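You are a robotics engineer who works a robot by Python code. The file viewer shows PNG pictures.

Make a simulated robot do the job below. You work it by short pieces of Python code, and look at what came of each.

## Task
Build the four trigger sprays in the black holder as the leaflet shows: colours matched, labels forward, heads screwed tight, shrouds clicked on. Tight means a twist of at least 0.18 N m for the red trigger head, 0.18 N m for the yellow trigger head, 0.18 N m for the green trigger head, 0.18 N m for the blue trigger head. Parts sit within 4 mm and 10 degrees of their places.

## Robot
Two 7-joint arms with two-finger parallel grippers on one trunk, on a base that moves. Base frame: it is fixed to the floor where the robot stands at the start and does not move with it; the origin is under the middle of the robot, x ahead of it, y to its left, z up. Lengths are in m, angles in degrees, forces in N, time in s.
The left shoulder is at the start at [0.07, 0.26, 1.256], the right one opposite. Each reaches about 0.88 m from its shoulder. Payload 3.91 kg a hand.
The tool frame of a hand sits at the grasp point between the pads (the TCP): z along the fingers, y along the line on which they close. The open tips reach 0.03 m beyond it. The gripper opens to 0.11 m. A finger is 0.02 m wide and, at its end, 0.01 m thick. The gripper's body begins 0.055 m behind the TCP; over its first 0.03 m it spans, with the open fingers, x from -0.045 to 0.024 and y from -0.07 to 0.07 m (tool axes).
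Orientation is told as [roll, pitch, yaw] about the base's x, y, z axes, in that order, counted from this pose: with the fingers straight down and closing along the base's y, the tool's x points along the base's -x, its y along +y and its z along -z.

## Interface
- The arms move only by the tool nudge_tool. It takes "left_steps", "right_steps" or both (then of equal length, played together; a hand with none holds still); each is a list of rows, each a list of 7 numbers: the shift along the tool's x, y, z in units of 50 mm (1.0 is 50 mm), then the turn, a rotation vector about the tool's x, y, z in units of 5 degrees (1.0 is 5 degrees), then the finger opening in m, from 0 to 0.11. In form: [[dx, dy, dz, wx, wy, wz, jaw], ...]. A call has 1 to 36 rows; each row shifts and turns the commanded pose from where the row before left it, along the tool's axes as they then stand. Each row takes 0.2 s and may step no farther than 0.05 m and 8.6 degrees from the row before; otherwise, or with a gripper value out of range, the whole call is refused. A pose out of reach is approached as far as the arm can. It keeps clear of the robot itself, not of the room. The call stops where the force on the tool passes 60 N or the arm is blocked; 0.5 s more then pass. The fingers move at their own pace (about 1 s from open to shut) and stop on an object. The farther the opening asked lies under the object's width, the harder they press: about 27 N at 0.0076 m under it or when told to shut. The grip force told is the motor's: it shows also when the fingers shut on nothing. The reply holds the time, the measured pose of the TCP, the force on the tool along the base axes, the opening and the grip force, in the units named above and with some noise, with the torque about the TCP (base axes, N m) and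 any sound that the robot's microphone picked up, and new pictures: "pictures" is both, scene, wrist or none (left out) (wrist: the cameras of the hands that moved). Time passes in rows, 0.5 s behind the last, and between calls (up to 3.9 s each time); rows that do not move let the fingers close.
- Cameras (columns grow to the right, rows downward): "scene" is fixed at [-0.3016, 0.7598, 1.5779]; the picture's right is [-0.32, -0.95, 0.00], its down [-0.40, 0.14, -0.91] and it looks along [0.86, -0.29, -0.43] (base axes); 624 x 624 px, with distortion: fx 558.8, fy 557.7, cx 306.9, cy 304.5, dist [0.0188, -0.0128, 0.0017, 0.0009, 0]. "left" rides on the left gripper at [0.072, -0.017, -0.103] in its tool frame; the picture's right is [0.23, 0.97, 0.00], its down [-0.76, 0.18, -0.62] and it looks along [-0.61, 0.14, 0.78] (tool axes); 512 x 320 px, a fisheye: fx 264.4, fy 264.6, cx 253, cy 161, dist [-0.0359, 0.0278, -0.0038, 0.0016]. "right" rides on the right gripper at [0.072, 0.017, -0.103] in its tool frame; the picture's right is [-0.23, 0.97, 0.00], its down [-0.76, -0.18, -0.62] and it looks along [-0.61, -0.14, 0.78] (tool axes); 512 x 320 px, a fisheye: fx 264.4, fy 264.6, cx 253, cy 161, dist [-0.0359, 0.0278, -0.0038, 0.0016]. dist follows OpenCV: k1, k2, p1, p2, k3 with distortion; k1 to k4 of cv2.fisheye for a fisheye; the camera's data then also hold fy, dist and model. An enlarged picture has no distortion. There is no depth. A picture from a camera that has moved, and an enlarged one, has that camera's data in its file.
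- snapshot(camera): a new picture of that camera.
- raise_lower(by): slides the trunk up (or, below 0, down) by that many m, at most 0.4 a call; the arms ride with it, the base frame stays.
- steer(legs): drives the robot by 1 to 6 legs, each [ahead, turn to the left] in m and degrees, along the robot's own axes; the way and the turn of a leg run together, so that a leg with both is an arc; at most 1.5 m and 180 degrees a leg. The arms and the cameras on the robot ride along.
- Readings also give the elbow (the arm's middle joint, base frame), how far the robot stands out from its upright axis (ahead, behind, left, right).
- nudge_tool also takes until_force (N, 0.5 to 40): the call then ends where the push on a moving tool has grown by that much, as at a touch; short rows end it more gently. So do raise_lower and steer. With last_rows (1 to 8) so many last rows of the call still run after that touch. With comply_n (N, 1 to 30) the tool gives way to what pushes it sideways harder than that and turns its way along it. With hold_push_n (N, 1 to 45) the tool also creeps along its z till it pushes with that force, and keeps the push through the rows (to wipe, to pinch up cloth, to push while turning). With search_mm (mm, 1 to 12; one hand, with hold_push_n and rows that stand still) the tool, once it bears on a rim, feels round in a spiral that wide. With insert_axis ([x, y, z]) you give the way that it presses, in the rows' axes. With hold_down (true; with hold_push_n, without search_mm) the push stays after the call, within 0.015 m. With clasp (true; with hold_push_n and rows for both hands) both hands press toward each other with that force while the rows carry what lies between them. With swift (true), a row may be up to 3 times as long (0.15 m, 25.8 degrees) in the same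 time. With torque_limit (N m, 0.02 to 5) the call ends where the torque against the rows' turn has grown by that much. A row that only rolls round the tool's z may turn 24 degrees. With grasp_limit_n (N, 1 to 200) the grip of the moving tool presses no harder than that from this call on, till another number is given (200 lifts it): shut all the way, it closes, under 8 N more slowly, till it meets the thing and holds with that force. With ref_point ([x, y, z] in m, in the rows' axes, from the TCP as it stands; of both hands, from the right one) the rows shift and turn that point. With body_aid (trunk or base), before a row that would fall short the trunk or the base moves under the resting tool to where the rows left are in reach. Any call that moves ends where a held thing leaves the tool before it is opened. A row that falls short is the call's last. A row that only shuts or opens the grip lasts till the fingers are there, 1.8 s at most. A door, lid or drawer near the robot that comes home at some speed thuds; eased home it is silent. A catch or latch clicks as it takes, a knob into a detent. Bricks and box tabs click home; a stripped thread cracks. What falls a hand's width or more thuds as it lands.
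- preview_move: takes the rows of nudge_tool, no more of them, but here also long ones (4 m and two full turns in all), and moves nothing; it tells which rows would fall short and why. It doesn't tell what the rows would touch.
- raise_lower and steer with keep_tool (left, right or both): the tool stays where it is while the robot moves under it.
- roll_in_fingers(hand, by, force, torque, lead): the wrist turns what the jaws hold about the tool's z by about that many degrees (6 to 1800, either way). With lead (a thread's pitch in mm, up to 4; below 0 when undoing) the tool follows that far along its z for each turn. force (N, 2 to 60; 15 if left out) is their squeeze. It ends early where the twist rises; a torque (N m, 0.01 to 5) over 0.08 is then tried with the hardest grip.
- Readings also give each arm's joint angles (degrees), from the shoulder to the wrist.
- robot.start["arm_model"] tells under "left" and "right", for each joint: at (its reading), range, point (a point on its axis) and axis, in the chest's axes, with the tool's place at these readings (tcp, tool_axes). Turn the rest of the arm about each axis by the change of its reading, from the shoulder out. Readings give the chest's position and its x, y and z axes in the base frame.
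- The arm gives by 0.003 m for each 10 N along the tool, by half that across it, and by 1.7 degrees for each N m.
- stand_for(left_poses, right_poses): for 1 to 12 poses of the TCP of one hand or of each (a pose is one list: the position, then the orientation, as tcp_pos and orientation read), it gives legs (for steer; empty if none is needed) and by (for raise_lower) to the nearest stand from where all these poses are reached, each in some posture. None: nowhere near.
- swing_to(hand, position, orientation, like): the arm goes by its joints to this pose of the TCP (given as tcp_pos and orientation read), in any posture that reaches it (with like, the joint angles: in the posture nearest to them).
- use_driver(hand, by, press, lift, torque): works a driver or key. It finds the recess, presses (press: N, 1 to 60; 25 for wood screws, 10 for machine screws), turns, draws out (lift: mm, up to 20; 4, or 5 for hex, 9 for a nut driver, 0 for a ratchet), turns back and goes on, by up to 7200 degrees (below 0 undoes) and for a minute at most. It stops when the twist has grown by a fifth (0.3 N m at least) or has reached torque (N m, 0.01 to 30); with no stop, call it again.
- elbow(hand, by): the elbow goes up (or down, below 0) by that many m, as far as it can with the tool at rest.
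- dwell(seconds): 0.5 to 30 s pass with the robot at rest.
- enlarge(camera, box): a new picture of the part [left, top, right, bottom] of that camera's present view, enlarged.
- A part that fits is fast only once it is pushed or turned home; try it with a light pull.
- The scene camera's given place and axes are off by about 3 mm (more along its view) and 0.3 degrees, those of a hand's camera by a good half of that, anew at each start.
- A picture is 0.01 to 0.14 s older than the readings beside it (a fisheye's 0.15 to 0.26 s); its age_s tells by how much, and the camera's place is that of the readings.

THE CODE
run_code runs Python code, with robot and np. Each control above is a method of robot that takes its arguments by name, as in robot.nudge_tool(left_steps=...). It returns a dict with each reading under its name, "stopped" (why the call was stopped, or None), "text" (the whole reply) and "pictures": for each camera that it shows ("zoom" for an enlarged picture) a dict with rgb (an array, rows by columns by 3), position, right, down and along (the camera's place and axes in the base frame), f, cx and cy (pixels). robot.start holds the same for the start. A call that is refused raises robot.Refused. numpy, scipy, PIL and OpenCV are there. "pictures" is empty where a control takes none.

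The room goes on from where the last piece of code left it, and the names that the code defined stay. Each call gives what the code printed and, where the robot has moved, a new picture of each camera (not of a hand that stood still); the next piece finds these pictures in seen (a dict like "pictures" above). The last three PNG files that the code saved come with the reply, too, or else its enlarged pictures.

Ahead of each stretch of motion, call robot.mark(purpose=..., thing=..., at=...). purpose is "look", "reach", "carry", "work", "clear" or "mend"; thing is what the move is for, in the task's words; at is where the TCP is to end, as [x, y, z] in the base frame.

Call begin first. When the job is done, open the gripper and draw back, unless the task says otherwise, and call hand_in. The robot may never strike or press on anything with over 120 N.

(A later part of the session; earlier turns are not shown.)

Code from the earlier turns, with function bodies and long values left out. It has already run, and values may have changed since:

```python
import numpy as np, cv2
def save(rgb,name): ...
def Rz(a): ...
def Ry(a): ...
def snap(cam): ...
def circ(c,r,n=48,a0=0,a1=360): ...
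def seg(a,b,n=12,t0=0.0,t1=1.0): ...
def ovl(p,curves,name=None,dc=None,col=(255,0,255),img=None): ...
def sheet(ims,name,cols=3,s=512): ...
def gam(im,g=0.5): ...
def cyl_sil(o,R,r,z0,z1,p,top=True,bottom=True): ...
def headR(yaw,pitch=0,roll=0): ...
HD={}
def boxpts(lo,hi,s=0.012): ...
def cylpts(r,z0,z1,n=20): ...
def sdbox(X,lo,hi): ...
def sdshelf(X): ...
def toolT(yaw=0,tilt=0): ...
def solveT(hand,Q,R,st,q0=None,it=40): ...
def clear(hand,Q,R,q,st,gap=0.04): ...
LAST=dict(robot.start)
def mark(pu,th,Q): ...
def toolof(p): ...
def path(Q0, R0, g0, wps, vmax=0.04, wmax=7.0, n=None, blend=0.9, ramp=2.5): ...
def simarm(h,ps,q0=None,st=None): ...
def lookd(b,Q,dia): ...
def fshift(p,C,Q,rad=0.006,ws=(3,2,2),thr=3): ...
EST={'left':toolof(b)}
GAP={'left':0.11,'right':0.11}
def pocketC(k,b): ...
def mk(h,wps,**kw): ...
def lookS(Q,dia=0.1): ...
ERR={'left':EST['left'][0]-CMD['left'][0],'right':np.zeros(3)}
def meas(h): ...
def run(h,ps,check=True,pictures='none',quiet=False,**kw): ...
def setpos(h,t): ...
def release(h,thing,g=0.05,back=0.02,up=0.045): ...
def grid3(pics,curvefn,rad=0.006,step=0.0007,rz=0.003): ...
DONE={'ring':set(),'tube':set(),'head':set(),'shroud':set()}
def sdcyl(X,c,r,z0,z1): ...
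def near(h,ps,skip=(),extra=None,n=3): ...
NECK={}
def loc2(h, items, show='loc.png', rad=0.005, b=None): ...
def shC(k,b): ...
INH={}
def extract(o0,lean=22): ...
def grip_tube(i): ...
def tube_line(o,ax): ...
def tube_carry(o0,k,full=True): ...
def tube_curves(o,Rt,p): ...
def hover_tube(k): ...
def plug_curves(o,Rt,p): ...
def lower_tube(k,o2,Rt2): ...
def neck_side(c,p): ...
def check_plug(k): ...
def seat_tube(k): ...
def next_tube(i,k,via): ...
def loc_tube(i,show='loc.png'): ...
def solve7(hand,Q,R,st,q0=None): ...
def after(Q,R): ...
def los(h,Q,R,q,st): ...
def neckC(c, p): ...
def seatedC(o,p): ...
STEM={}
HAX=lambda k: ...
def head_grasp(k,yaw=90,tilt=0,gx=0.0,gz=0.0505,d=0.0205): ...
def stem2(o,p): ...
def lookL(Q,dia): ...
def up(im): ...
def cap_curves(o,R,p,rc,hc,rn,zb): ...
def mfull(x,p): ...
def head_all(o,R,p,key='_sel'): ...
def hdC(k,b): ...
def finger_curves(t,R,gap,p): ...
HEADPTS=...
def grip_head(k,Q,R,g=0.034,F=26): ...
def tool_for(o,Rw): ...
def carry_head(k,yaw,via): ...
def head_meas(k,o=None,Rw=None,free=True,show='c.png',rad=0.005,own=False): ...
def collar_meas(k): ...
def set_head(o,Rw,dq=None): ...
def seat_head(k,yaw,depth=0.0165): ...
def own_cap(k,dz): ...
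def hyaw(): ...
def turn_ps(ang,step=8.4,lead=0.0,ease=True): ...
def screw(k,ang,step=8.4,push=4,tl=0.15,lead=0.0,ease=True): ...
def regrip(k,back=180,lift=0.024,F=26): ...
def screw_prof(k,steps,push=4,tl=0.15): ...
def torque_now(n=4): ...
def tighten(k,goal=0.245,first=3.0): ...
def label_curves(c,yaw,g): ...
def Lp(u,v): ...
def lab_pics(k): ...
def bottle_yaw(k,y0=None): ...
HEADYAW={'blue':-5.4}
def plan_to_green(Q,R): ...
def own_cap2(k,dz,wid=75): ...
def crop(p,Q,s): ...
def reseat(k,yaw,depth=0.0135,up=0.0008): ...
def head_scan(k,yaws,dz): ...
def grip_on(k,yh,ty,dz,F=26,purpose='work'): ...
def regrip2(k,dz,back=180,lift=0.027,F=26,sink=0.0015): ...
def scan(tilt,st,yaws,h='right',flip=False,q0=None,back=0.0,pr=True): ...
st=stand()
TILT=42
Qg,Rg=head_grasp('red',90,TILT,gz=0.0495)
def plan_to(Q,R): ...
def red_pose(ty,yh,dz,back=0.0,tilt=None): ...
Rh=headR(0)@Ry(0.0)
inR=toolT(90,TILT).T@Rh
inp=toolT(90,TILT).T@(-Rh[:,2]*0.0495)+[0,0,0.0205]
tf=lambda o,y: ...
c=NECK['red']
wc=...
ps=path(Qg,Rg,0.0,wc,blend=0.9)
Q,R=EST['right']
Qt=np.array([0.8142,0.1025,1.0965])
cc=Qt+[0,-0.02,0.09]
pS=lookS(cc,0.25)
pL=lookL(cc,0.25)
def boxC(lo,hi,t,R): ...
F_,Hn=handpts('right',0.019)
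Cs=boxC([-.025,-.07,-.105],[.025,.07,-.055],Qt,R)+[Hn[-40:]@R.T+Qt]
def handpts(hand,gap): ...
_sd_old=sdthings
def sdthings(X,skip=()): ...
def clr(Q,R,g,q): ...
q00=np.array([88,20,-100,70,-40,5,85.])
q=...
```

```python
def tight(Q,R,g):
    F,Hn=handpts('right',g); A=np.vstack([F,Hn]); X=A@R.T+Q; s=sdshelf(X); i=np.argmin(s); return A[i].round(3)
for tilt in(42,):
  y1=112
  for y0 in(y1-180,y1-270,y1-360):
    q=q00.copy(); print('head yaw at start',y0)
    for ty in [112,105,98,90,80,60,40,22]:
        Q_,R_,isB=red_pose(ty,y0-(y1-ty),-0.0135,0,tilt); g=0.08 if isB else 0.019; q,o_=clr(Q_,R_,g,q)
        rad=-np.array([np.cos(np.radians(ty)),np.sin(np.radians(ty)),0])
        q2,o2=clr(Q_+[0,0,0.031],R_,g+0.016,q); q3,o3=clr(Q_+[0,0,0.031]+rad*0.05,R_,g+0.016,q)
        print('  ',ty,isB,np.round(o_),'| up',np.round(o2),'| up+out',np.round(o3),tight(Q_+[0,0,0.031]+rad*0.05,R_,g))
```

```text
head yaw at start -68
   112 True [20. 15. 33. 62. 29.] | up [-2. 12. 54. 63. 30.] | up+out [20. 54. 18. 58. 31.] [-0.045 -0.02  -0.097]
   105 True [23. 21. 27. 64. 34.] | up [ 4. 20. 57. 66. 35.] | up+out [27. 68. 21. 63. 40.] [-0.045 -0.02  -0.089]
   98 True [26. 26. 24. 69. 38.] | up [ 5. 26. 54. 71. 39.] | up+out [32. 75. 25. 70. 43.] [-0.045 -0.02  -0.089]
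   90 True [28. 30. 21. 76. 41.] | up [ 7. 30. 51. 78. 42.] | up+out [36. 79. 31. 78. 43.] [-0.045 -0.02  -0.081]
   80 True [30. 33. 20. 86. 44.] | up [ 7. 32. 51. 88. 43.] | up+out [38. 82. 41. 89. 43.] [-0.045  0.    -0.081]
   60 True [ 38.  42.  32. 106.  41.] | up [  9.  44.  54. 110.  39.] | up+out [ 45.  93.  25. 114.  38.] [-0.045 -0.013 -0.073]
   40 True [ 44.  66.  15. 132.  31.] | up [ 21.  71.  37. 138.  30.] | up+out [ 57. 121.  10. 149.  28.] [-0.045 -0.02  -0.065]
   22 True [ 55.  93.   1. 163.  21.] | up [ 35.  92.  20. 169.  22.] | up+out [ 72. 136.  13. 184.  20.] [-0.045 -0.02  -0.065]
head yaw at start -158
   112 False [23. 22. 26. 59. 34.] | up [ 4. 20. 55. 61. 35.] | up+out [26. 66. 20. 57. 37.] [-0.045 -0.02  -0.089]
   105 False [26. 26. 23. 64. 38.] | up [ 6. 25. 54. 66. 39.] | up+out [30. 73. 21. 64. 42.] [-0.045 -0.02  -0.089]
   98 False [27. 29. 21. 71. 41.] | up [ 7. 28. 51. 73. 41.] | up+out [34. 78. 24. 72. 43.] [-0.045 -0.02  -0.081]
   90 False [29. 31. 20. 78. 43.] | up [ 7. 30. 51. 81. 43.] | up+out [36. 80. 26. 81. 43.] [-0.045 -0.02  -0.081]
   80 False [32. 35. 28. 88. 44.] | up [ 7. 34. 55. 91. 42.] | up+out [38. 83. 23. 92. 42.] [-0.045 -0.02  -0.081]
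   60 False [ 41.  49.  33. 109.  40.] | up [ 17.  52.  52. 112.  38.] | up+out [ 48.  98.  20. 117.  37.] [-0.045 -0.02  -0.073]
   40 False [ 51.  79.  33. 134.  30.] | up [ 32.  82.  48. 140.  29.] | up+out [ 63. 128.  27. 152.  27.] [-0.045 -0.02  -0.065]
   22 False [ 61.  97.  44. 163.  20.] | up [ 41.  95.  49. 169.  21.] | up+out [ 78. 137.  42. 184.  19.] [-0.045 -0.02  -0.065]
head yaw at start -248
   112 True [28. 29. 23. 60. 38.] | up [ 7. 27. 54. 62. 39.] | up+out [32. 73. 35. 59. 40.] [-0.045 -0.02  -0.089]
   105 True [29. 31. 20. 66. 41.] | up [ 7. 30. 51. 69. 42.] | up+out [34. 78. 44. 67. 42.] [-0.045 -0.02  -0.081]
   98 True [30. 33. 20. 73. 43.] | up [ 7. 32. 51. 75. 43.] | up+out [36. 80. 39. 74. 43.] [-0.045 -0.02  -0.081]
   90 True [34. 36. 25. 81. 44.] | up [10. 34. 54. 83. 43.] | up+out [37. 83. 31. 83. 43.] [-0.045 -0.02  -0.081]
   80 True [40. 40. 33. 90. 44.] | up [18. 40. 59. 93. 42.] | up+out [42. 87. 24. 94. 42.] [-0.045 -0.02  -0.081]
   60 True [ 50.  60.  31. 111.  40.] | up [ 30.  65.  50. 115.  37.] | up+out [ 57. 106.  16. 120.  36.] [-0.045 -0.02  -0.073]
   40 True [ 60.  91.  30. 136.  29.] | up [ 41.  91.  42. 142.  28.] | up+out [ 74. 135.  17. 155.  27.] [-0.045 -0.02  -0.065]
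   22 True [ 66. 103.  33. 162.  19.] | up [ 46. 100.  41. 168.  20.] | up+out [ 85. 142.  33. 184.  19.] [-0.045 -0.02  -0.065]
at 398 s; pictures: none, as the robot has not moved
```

```python
PITCH=0.0031
def sdhead(X,o,yh):
    Y=(X-o)@headR(yh); return np.minimum.reduce([sdbox(Y,[-.0203,-.0095,.0396],[.0594,.0095,.059]),sdcyl(Y,(0,0),.0167,0,.0213),sdbox(Y,[.03,-.006,.005],[.055,.006,.04])]).min()
def radial(ty): return -np.array([np.cos(np.radians(ty)),np.sin(np.radians(ty)),0])
def red_regrip_ps(Q0,R0,ye,yh,dz,wasB,lift=0.035,out=0.048):
    z=np.array([0,0,1.]); g0=0.086 if wasB else 0.032; g1=0.036 if wasB else 0.098
    Q1,R1,isB=red_pose(ye+90,yh,dz); assert isB!=wasB
    Qa,Ra,_=red_pose(ye,yh,dz); offa=Qa-(NECK['red']+[0,0,dz+0.0495]-Ra[:,2]*0.0205); offb=Q1-(NECK['red']+[0,0,dz+0.0495]-R1[:,2]*0.0205)
    def P(ty,l,o_):
        f=np.clip((ty-ye)/90,0,1); R=toolT(ty,TILT)
        return NECK['red']+[0,0,dz+0.0495]-R[:,2]*0.0205+offa*(1-f)+offb*f+z*l+radial(ty)*o_,R
    ps=[(Q0,R0,g0)]
    bk=0.012 if wasB else 0.0
    ps+=[(*P(ye+0.3,lift*0.25,bk*0.3),g0),(*P(ye+1.5,lift*0.65,bk*0.7),g0),(*P(ye+4.5,lift*0.95,bk),g0)]
    n=11; tys=np.linspace(ye+4.5,ye+87,n+1)[1:]
    for i,ty in enumerate(tys):
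        f=np.clip((ty-ye-8)/45,0,1); f=f*f*(3-2*f); ps.append((*P(ty,lift,bk+(out-bk)*f),g1 if i>0 else g0))
    ps+=[(*P(ye+90,lift*a,out*b_),g1) for a,b_ in((0.93,0.95),(0.68,0.72),(0.38,0.42),(0.12,0.15),(0,0))]+[(Q1,R1,0.0)]
    return ps,isB
def red_stroke_ps(ty0,ty1,yh,dz,steps=None):
    if steps is None:
        n=int(np.ceil((ty0-ty1)/8.4)); w=np.r_[0.5,np.ones(n-1),0.5]; steps=w/w.sum()*(ty0-ty1)
    return [(*red_pose(ty0-a,yh-a,dz-PITCH*a/360)[:2],0.0) for a in np.cumsum(steps)]
def audit(ps,q,yh=None,dz=None,gap=None):
    res=[]
    for Q,R,g in ps:
        g=gap or g; q,o_=clr(Q,R,g,q); F,Hn=handpts('right',g)
        res.append((*o_,sdhead(np.vstack([F,Hn])@R.T+Q,NECK['red']+[0,0,dz],yh)*1000 if yh is not None else 99))
    res=np.array(res); print('hand-shelf %.0f arm-shelf %.0f things %.0f q7max %.0f margin %.0f own head %.0f'%(res[:,0].min(),res[:,1].min(),res[:,2].min(),res[:,3].max(),res[:,4].min(),res[:,5].min())); return q,res
HEADYAW['yellow']=1.5
yh=6.0; ty=96.0; dz=-0.0103; q=q00.copy(); wasB=False
for i,ye in enumerate([24,29,24,24,24,29,24,24]):
    ps=red_stroke_ps(ty,ye,yh,dz); print(i,'stroke',ty,ye,end=' '); q,_=audit(ps,q,gap=0.0797 if wasB else 0.019)
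    dz-=PITCH*(ty-ye)/360; yh-=ty-ye
    ps,isB=red_regrip_ps(*ps[-1][:2],ye,yh,dz,wasB); print('  regrip head',yh,end=' '); q,res=audit(ps[:-1],q,yh,dz); wasB=isB; ty=ye+90
    if i<2: print(res.round().astype(int).T)
print(yh,dz)
```

```text
0 stroke 96.0 24 hand-shelf 26 arm-shelf 30 things 23 q7max 162 margin 23 own head 99
  regrip head -66.0 hand-shelf 10 arm-shelf 13 things 23 q7max 164 margin 23 own head 6
[[ 58  52  43  34  29  28  27  26  27  28  27  26  24  20  15  12  10  16  16  16]
 [ 95  94  93  91  85  81  78  76  76  76  73  72  71  66  58  51  41  28  17  13]
 [ 38  40  46  53  54  42  40  38  38  43  52  45  37  30  25  23  25  28  32  34]
 [163 164 164 160 150 139 129 120 110 100  91  82  74  65  58  58  59  61  63  64]
 [ 23  23  23  25  30  34  37  40  42  44  44  44  44  41  34  28  28  27  26  26]
 [  6   6   6  12  13  36  31  31  35  37  36  34  33  34  35  33  20   9   9   9]]
1 stroke 114 29 hand-shelf 19 arm-shelf 16 things 8 q7max 153 margin 26 own head 99
  regrip head -151.0 hand-shelf 13 arm-shelf 15 things 8 q7max 157 margin 26 own head 3
[[ 49  45  39  34  29  29  31  34  36  38  36  34  30  25  18  15  13  21  19  19]
 [ 86  89  93  95  89  84  83  85  87  87  85  82  78  70  60  53  43  30  20  15]
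 [  8  12  18  25  30  34  30  27  24  23  27  26  25  24  25  25  27  28  31  34]
 [154 156 157 155 144 133 123 113 104  95  86  78  70  61  54  54  55  56  57  57]
 [ 27  26  26  28  32  36  39  42  43  44  44  44  43  40  32  28  28  28  28  27]
 [  3   3   3  10  12  12  12  12  13  13  12  12  12  12  13  13   9   8   8   8]]
2 stroke 119 24 hand-shelf 21 arm-shelf 19 things 22 q7max 162 margin 23 own head 99
  regrip head -246.0 hand-shelf 24 arm-shelf 27 things 23 q7max 164 margin 23 own head 6
3 stroke 114 24 hand-shelf 28 arm-shelf 29 things 21 q7max 161 margin 22 own head 99
  regrip head -336.0 hand-shelf 18 arm-shelf 20 things 24 q7max 166 margin 22 own head 3
4 stroke 114 24 hand-shelf 24 arm-shelf 23 things 20 q7max 162 margin 23 own head 99
  regrip head -426.0 hand-shelf 12 arm-shelf 14 things 21 q7max 163 margin 23 own head 6
5 stroke 114 29 hand-shelf 21 arm-shelf 17 things 7 q7max 153 margin 26 own head 99
  regrip head -511.0 hand-shelf 16 arm-shelf 17 things 6 q7max 157 margin 26 own head 3
6 stroke 119 24 hand-shelf 23 arm-shelf 20 things 19 q7max 161 margin 23 own head 99
  regrip head -606.0 hand-shelf 26 arm-shelf 28 things 21 q7max 163 margin 23 own head 6
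7 stroke 114 24 hand-shelf 30 arm-shelf 30 things 18 q7max 161 margin 22 own head 99
  regrip head -696.0 hand-shelf 21 arm-shelf 21 things 22 q7max 165 margin 22 own head 3
-696.0 -0.016345000000000002
at 398 s; pictures: none, as the robot has not moved
```

```python
ps=turn_ps(8.0,2.7); mark('work','yellow trigger head',ps[-1][0])
r=run('right',ps,check=False,torque_limit=0.3)
w=release('right','yellow trigger head',g=0.034,back=0.0,up=0.032)
Qg,Rg=head_grasp('red',90,TILT,gz=0.0495)
ps=plan_to(*EST['right']); simarm('right',ps); print(near('right',ps[2:])); mark('reach','red trigger head',Qg)
r=run('right',ps)
b=snap('right'); b=loc2('right',[hdC('red',b),shC('yellow',b)],b=b); t,Rt=toolof(b); print(t,(t-EST['right'][0])*1000)
head_meas('yellow',NECK['yellow']+[0.0005,-0.001,-0.0167],headR(1.5),show=None); bottle_yaw('yellow'); save(np.zeros((8,8,3),np.uint8),'a.png')
```

```text
t 399.1 stopped: None
  right [0.8111 0.1031 1.0974] rpy [-0.3 -0.3 91.4] gap 0.0189 grip 27.0 F [-0.9 -0.3  0.4] T [-0.02  0.08  0.01] q [  97.   10. -108.   57.  -80.   15.   72.]
  > right joints allow a turn about the tool's z of: [100.0, -270.0]
  sim right 17 rows; err 0.000 margin 15 hand-shelf 0.039 arm-shelf 0.042 q7 47..102 end q [  58.   85. -101.  117.  -22.    6.   47.]
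[('head red', 16.9), ('top yellow', 17.4), ('top green', 35.3)]
t 403.4 stopped: None
  right [ 0.6505 -0.229   0.9558] rpy [ -0.3 -39.   90.8] gap 0.0338 grip 0.1 F [-0.5  0.3  0.7] T [-0.01  0.03 -0.02] q [  69.   84. -114.  116.  -20.    6.   47.]
  > right joints allow a turn about the tool's z of: [120.0, -220.0]
n [168, 73] rms 0.77
  cor [ 1.  -0.1 -4.1] [ 0.26 -0.01  0.01]
[ 0.6511 -0.2299  0.9537] [ 2.5656 -1.7782 -4.2955]
n [178, 182] rms 0.68
  cap-neck mm [  0.3  -1.6 -16.6] axis lean deg [0.58 0.02] yaw 2.0
  bottle yellow yaw 2.9 [-0.2 -0.6]
at 403 s; pictures: scene, right, loc.png, a.png
```

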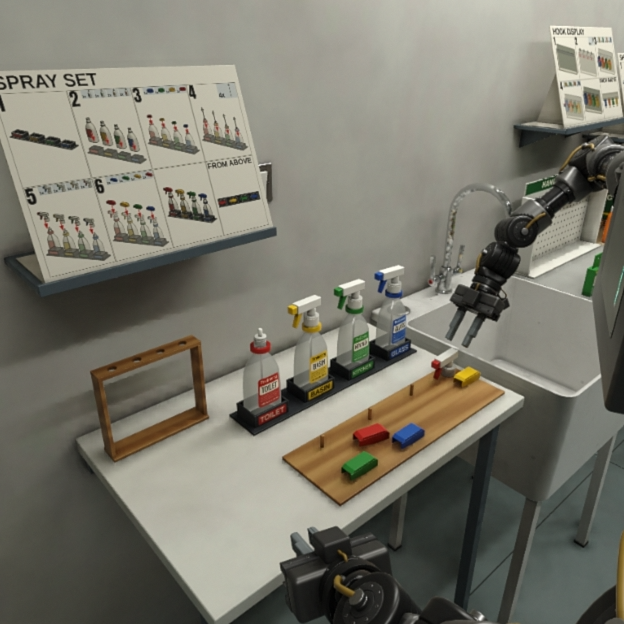

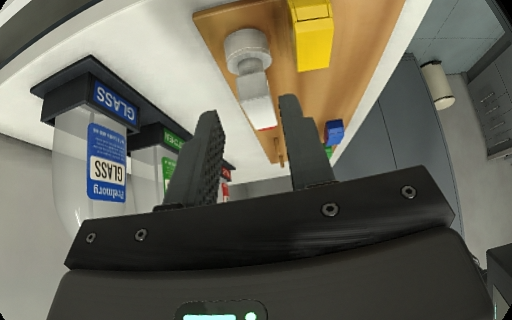

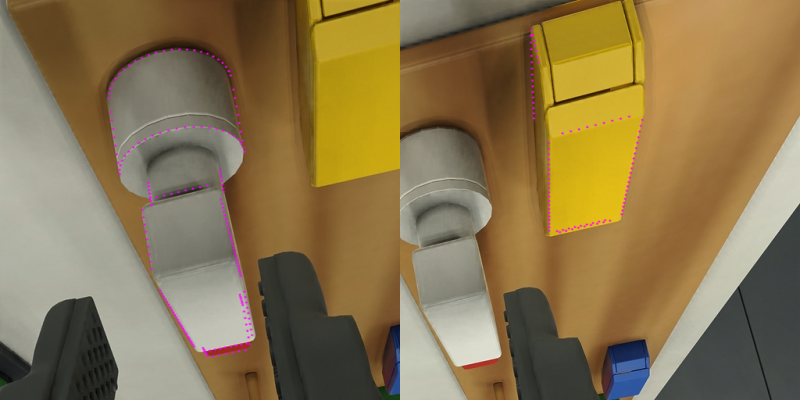

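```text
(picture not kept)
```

```python
HEADYAW['yellow']=2.0
b=snap('right'); pc=pocketC('blue',b); b=loc2('right',[hdC('red',b),(pc[0],0.13)],b=b); t,Rt=toolof(b); print(t,(t-EST['right'][0])*1000)
Q,R=EST['right']; pp=[lookS(Q),lookL(Q,0.11)]; d=grid3(pp,lambda p:finger_curves(Q,R,0.0338,p),0.005,0.0004,0.005); print('fingers by scene+left',d*1000)
sheet([ovl(p,finger_curves(Q+d,R,0.0338,p)+head_all(HD['red'][:3],HAX('red'),dict(p))) for p in pp],'a.png',2,624)
```

```text
n [169, 72] rms 0.69
  cor [ 0.3 -0.6 -1.9] [-0.14  0.18 -0.26]
[ 0.6508 -0.2307  0.955 ] [ 2.2866 -2.5518 -3.0189]
fingers by scene+left [ 2.6 -2.2 -3. ]
at 403 s; pictures: loc.png, a.png
```

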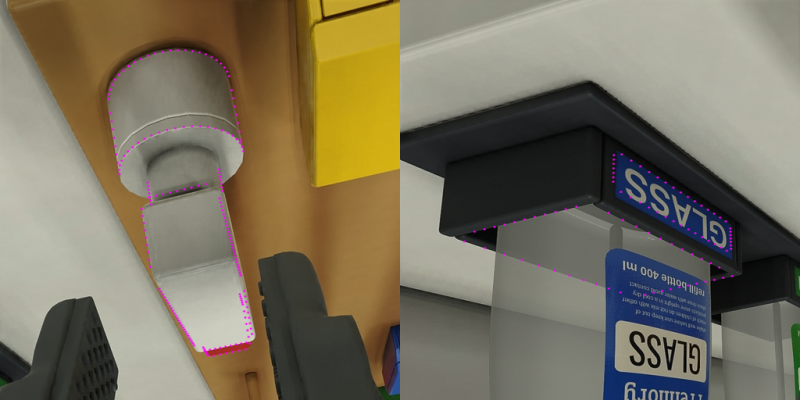

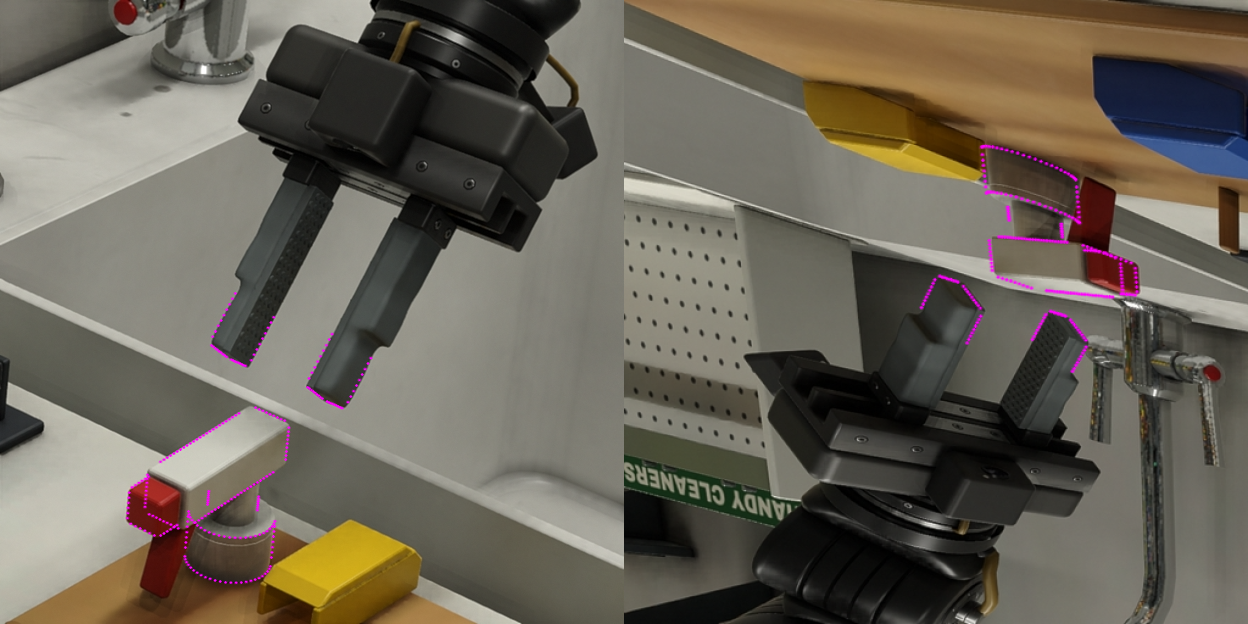

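```python
setpos('right',EST['right'][0]+[0.0024,-0.0023,-0.003])
mark('reach','red trigger head',Qg)
r=grip_head('red',Qg,Rg); assert 0.017<r['right_finger_gap']<0.021
INH['R']=INH['R']@Ry(0.8)
c=NECK['red']; Q,R=EST['right']; tf=lambda o,y:(*tool_for(np.array(o),headR(y)),0.0)
wc=[(Q+[0,0,0.065],R,0.0),tf([0.68,-0.02,1.03],-15),tf([0.74,0.20,1.068],-42),tf(c+[-0.004,-0.002,0.027],-42),(*tf(c+[0,0,0.011],-30),0.4),tf(c+[0,0,0.007],6)]
ps=mk('right',wc,blend=0.9); q,res=audit(ps[3:],np.array(LAST['right_joint angles'],float),gap=0.019); print(res[:,:2].round().T)
print(near('right',[(a,b_,0.018) for a,b_,_ in ps[2:]],extra=HEADPTS@INH['R'].T+INH['p']))
print(np.array([(a+b_@INH['p']-c)*1000 for a,b_,_ in ps[-14:]]).round())
```

```text
err mm [ 2.4 -2.3 -3. ]
t 405.5 stopped: None
  right [ 0.6485 -0.2006  0.9242] rpy [ -0.3 -39.   90.7] gap 0.0194 grip 27.1 F [-0.4 -0.5 -0.8] T [-0.    0.02  0.01] q [  67.   77. -118.  113.  -13.    2.   48.]
  > right joints allow a turn about the tool's z of: [120.0, -220.0]
hand-shelf 16 arm-shelf 32 things 39 q7max 147 margin 12 own head 99
[[293. 289. 285. 281. 273. 238. 203. 170. 138. 110.  86.  57.  33.  26.  25.  24.  22.  20.  17.  16.  17.  18.  17.  17.]
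 [300. 299. 299. 299. 285. 263. 245. 231. 203. 180. 157. 121.  87.  74.  68.  62.  55.  49.  42.  37.  34.  32.  32.  32.]]
[('bottle red', 7.0), ('top yellow', 38.8), ('shroud yellow', 44.4)]
[[-70. -42.  26.]
 [-40. -21.  27.]
 [-11.  -6.  26.]
 [ -3.  -2.  24.]
 [ -2.  -1.  20.]
 [ -1.  -1.  16.]
 [ -0.  -0.  13.]
 [  0.   0.  11.]
 [  0.   1.  10.]
 [  0.   1.   9.]
 [  0.   1.   8.]
 [  0.   0.   8.]
 [  0.   0.   7.]
 [ -0.   0.   7.]]
at 406 s; pictures: scene, right
```

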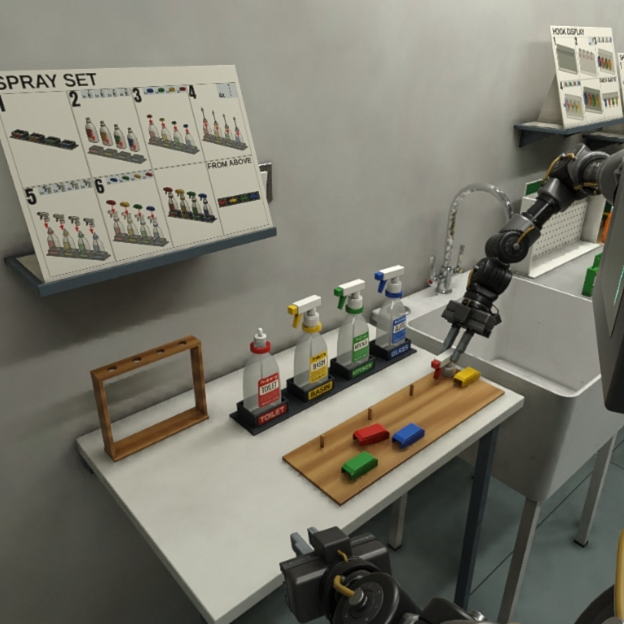

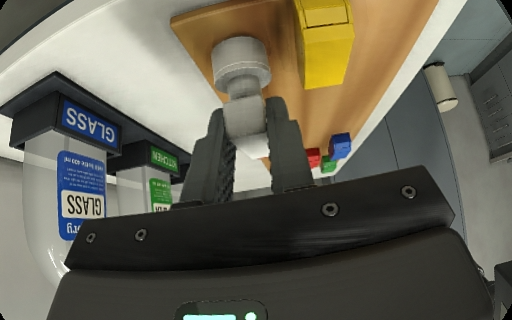

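```python
mark('carry','red trigger head',tool_for(c-[0,0,0.0103],headR(6))[0])
r=run('right',ps)
o,Rw=head_meas('red',own=True)
```

```text
t 411.4 stopped: None
  right [0.8135 0.2244 1.115 ] rpy [ -0.4 -43.   96.4] gap 0.0194 grip 26.8 F [-0.2  0.6 -0.6] T [-0.02 -0.01  0.01] q [  94.   19. -111.   67.  -29.   22.   82.]
  > right joints allow a turn about the tool's z of: [140.0, -280.0]
n [155, 163] rms 0.69
  cap-neck mm [1.  1.6 9.5] axis lean deg [-0.28 -0.31] yaw 6.0
at 411 s; pictures: scene, right, c.png
```

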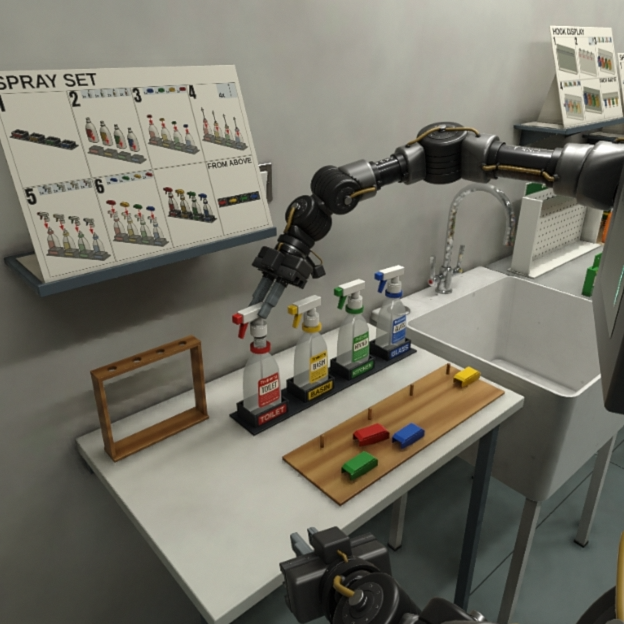

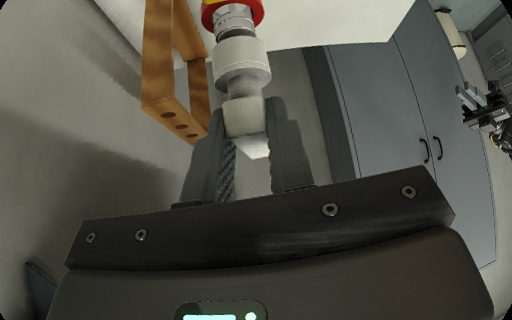

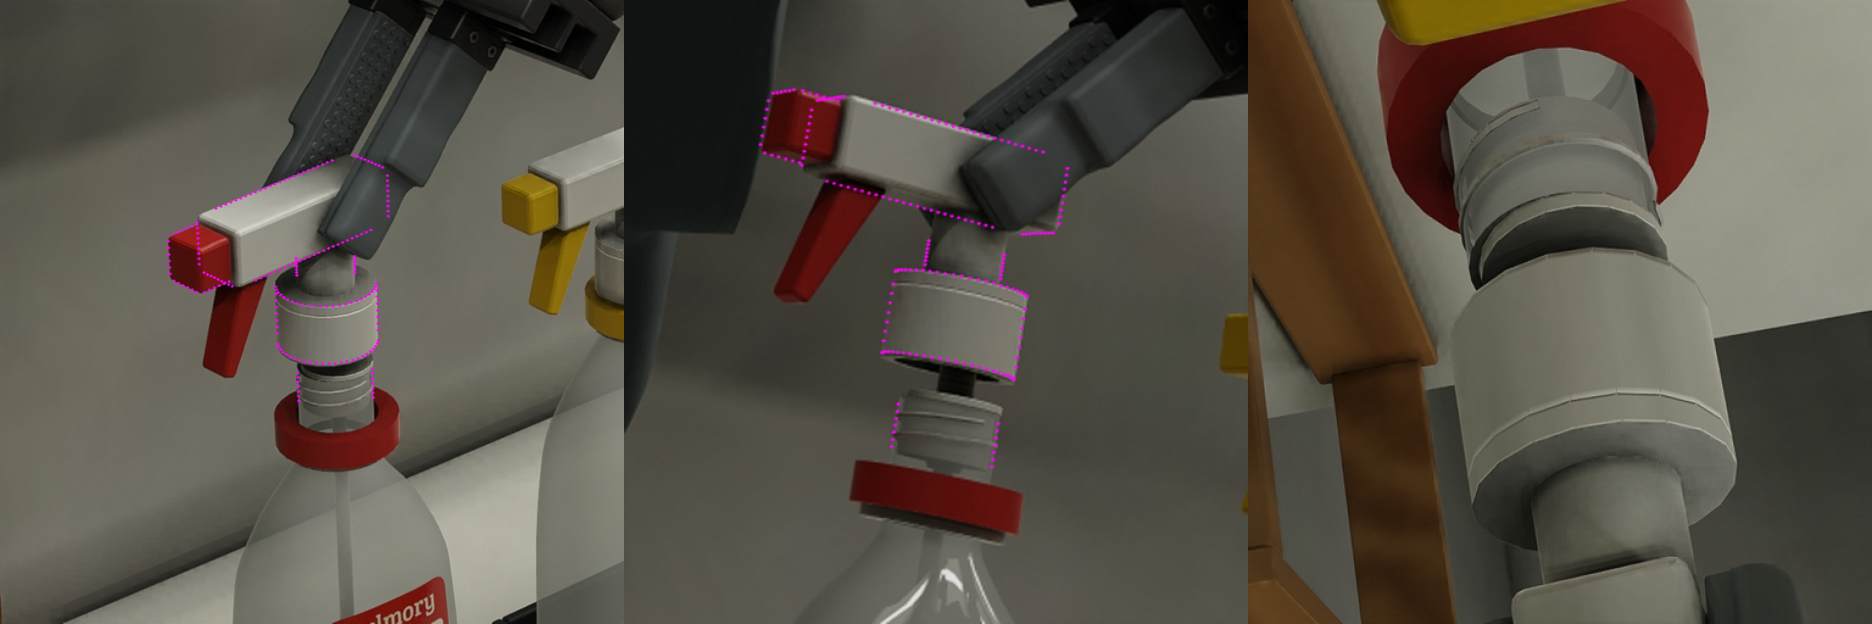

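```python
set_head(o,Rw)
c=NECK['red']; br=snap('right'); Q,R=EST['right']; t,_=toolof(br); br['cor']=np.r_[Q-t,0,0,0]; pc=lookd(br,c+[0,0,0.005],0.05); pc['cor']=br['cor']
pS=lookS(c,0.05); pL=lookL(c,0.05)
o0=Q+R@INH['p']
Ck=[circ(o0+[0,0,0.0213],0.0167,40,-170,-10),circ(o0,0.0167,30,-150,-30)]+cyl_sil(o0,np.eye(3),0.0167,0.002,0.019,pc,top=False,bottom=False)
c2,C2=fshift(pc,Ck,o0,0.003,thr=1.5)
fl=np.r_[STEM['red'][:2],c[2]+0.0014]; Cf=[circ(fl,0.0125,50,-175,-5)]
c1,C1=fshift(pc,Cf,fl,0.003,thr=1.5)
print('own: cap shift',(c2-o0)*1000,'flange shift',(c1-fl)*1000,' cap-flange u',((c2-c1)[0])*1000)
sheet([gam(crop(pS,c,180)),gam(up(crop(pL,c,260))),ovl(pc,C1+C2)],'a.png',3,624)
```

```text
err mm [ 3.2 -1.  -0.5]
  in hand [32.9444 -0.2707 57.4483]
own: cap shift [-0.1597  0.1139  0.1693] flange shift [0.9641 0.394  0.5679]  cap-flange u 0.4007850628506837
at 411 s; pictures: a.png
```

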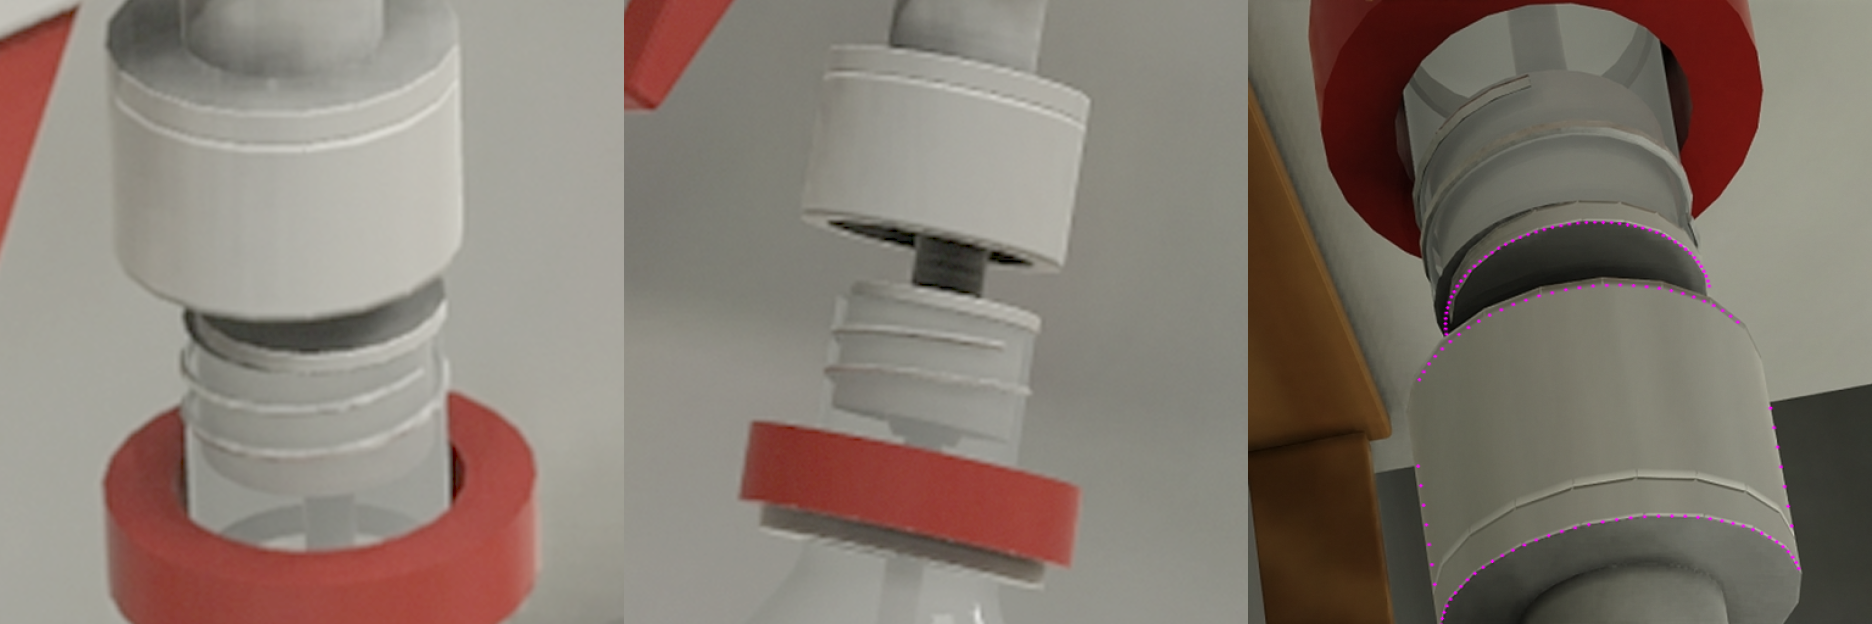

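```python
Q,R=EST['right']; cur=Q+R@INH['p']-NECK['red']
setpos('right',Q+np.array([-0.0001-cur[0],0.0032-cur[1],0]))
r=seat_head('red',6,depth=0.0135)
o,Rw=head_meas('red',own=True)
```

```text
err mm [ 2.1  0.6 -0.5]
t 414.4 stopped: stopped in row 12 (right hand): the force on the tool changed by as much as was asked; the commanded pose now lies on the row's line, as far along as the tool got
  right [0.8149 0.2214 1.0957] rpy [  0.1 -42.6  96. ] gap 0.0194 grip 27.4 F [ 0.3 -0.3  0.5] T [-0.04 -0.01  0.  ] q [  93.   18. -114.   66.  -27.   22.   83.]
  > right joints allow a turn about the tool's z of: [140.0, -280.0]
  > stopped in row 12 (right hand): the force on the tool changed by as much as was asked; the commanded pose now lies on the row's line, as far along as the tool got
Traceback (most recent call last):
  File "code151", line 4, in <module>
    r=seat_head('red',6,depth=0.0135)
  File "code90", line 11, in seat_head
    r=run('right',ps,until_force=3); Q,R=EST['right']; print('  cap bottom vs mouth mm',((Q+R@INH['p']-c)*1000).round(1)); return r
  File "code42", line 16, in run
    t,Rm=meas(h); t=t+ERR[h]; al=[(Q0,R0,GAP[h])]+list(ps); best=None
         ~~~~^^^
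  File "code42", line 4, in meas
    a=pose(LAST,h); c=cur(h); return (a[0]+c[0])/2,a[1]
                      ~~~^^^
TypeError: 'numpy.ndarray' object is not callable
at 414 s; pictures: scene, right
```

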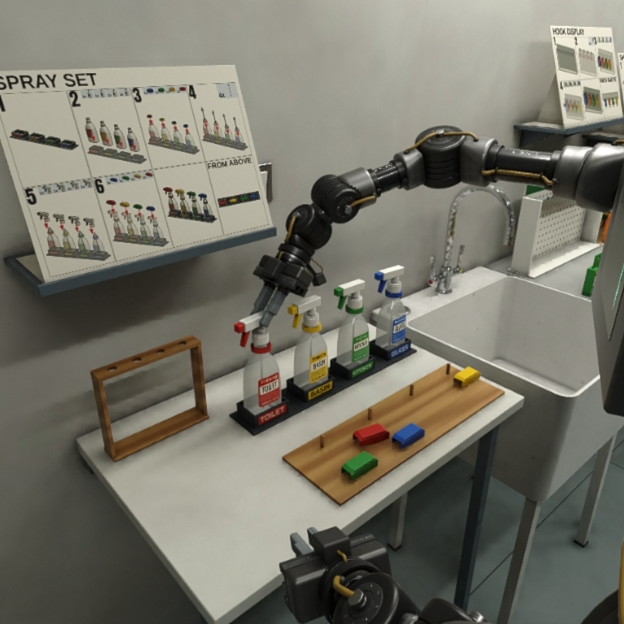

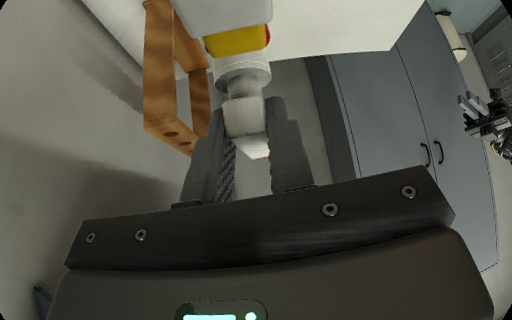

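```python
import linecache,re
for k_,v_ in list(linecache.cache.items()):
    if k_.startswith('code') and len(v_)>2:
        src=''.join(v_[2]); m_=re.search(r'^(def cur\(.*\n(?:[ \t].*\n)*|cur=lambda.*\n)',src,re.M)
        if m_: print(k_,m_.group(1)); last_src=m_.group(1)
exec(last_src)
t,Rm=meas('right'); t=t+ERR['right']
Q1,R1=tool_for(NECK['red']+[0,0,-0.0103],headR(6)); print(t,Q1)
EST['right']=(np.r_[Q1[:2],t[2]],R1); GAP['right']=0.0
print((EST['right'][0]+R1@INH['p']-NECK['red'])*1000)
o,Rw=head_meas('red',own=True)
```

```text
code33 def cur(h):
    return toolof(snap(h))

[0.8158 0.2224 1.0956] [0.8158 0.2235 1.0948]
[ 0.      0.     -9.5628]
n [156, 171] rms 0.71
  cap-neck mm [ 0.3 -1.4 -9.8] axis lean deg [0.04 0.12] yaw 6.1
at 414 s; pictures: c.png
```

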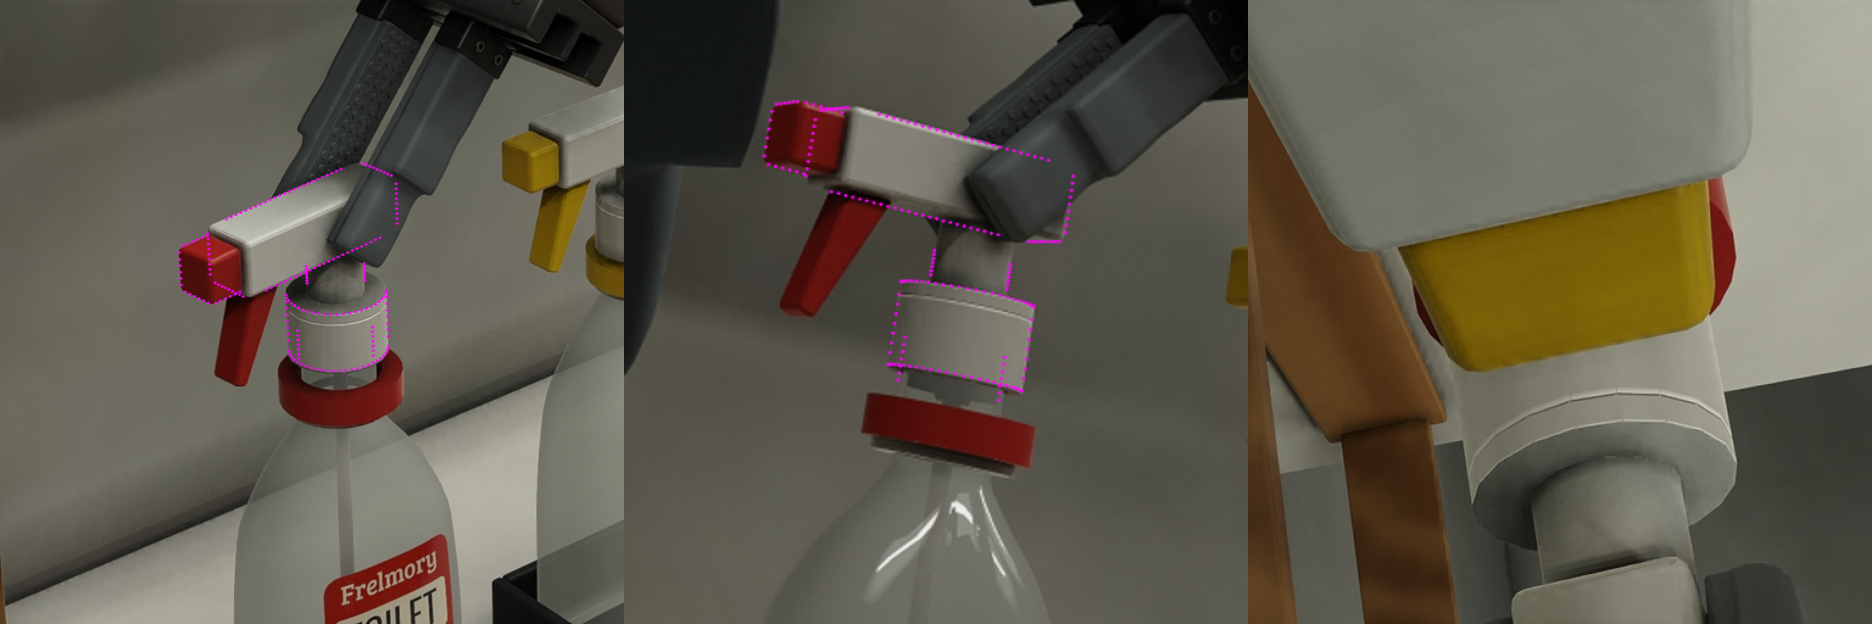

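```python
Q,R=EST['right']; o=Q+R@INH['p']; steps=np.array([0,1,4,8,8.4,8.4,8.4,8.4,8.4,8.4,6,2.6]); a=np.cumsum(steps); pre=np.r_[0.0007,np.full(len(a)-1,0.0013)]
ps=[(o+Rz(-t_)@(Q-o)-[0,0,p_+PITCH*t_/360],Rz(-t_)@R,0.0) for t_,p_ in zip(a,pre)]
audit(ps,np.array(LAST['right_joint angles'],float),gap=0.019)
mark('work','red trigger head',ps[-1][0]); r=run('right',ps,torque_limit=0.2); print(hyaw())
o,Rw=head_meas('red',own=True); bottle_yaw('red')
```

```text
hand-shelf 28 arm-shelf 31 things 22 q7max 163 margin 23 own head 99
t 417.2 stopped: None
  right [0.7987 0.2308 1.0944] rpy [ -0.  -43.   24.2] gap 0.0194 grip 27.1 F [ 1.  -0.2  3.7] T [-0.05 -0.06 -0.02] q [  91.    6. -102.   77.  -64.  -37.  160.]
  > right joints allow a turn about the tool's z of: [210.0, -360.0]
-65.99999999999999
n [160, 174] rms 0.7
  cap-neck mm [  1.5  -2.6 -11.3] axis lean deg [-0.25  0.25] yaw -65.9
  bottle red yaw -5.1 [-0.1 -0. ]
at 417 s; pictures: scene, right, c.png
```

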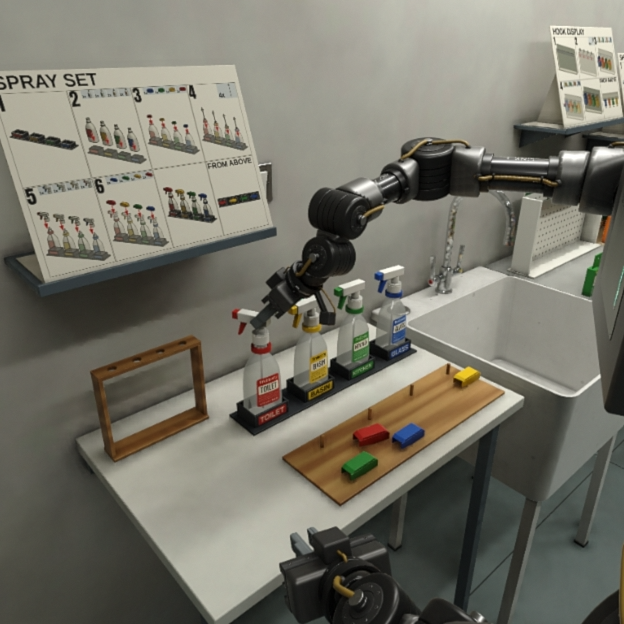

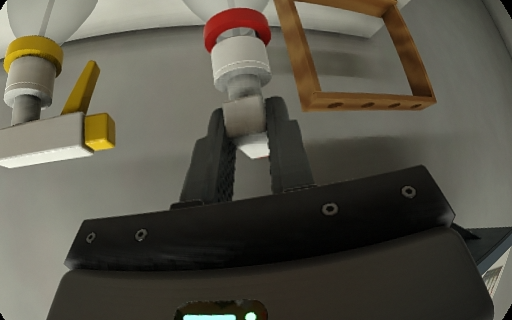

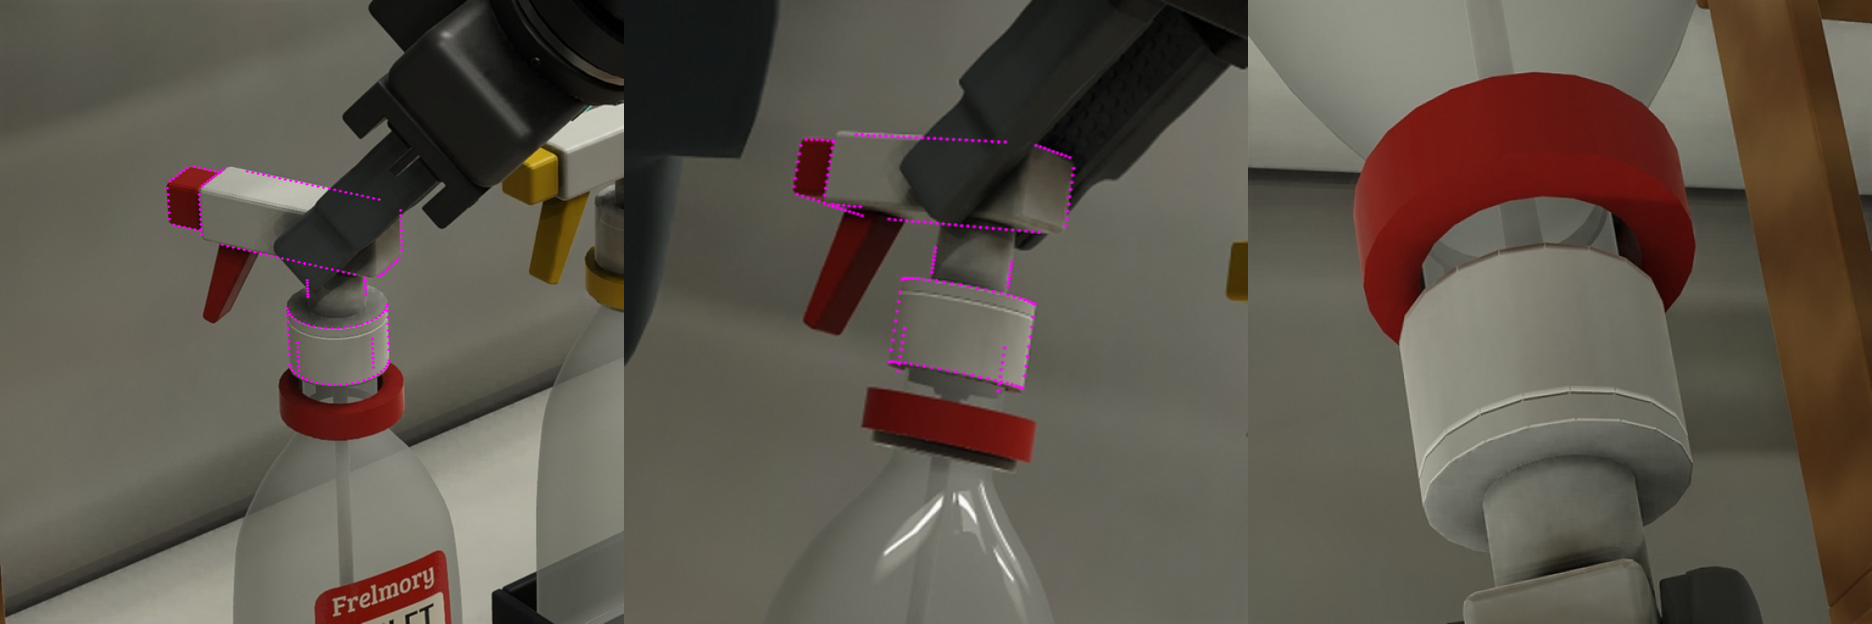

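```python
RS=dict(yh=-66.0,ty=24.0,dz=-0.0111,B=False)
ps,isB=red_regrip_ps(*EST['right'],RS['ty'],RS['yh'],RS['dz'],RS['B'])
audit(ps[:-1],np.array(LAST['right_joint angles'],float),RS['yh'],RS['dz'])
mark('work','red trigger head',ps[-1][0])
r=run('right',ps[:-4]); rest=ps[-4:]
Q,R=EST['right']; pp=[lookS(Q,0.16),lookL(Q,0.16)]; d=grid3(pp,lambda p:finger_curves(Q,R,0.098,p),0.005,0.0004,0.005); print('fingers by scene+left',d*1000)
o,Rw=head_meas('red',NECK['red']+[0.0007,-0.001,RS['dz']],headR(RS['yh']),show=None)
b=snap('right'); C=head_all(o-[0.0005,-0.0008,0],Rw,dict(b)); b=loc2('right',[(C,0.10)],b=b); t,Rt=toolof(b); print('own',(t-Q)*1000)
sheet([ovl(p,finger_curves(Q+d,R,0.098,p)) for p in pp],'a.png',2,624)
```

```text
hand-shelf 10 arm-shelf 13 things 23 q7max 163 margin 23 own head 6
t 421.3 stopped: None
  right [0.8498 0.1999 1.118 ] rpy [ -0.7 -41.9 114.4] gap 0.0978 grip 0.0 F [-0.4 -0.  -0.2] T [-0.04 -0.01  0.02] q [  94.   11. -119.   40.  -34.   53.   60.]
  > right joints allow a turn about the tool's z of: [130.0, -270.0]
fingers by scene+left [ 0.6 -1.8  0.2]
n [177, 179] rms 0.69
  cap-neck mm [  1.6  -1.8 -10.8] axis lean deg [0.21 0.14] yaw -65.8
n [184] rms 0.74
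  cor [ 2.5 -0.3 -1.1] [ 0.08  0.01 -0.08]
own [ 0.1855 -0.9253  0.0528]
at 421 s; pictures: scene, right, loc.png, a.png
```

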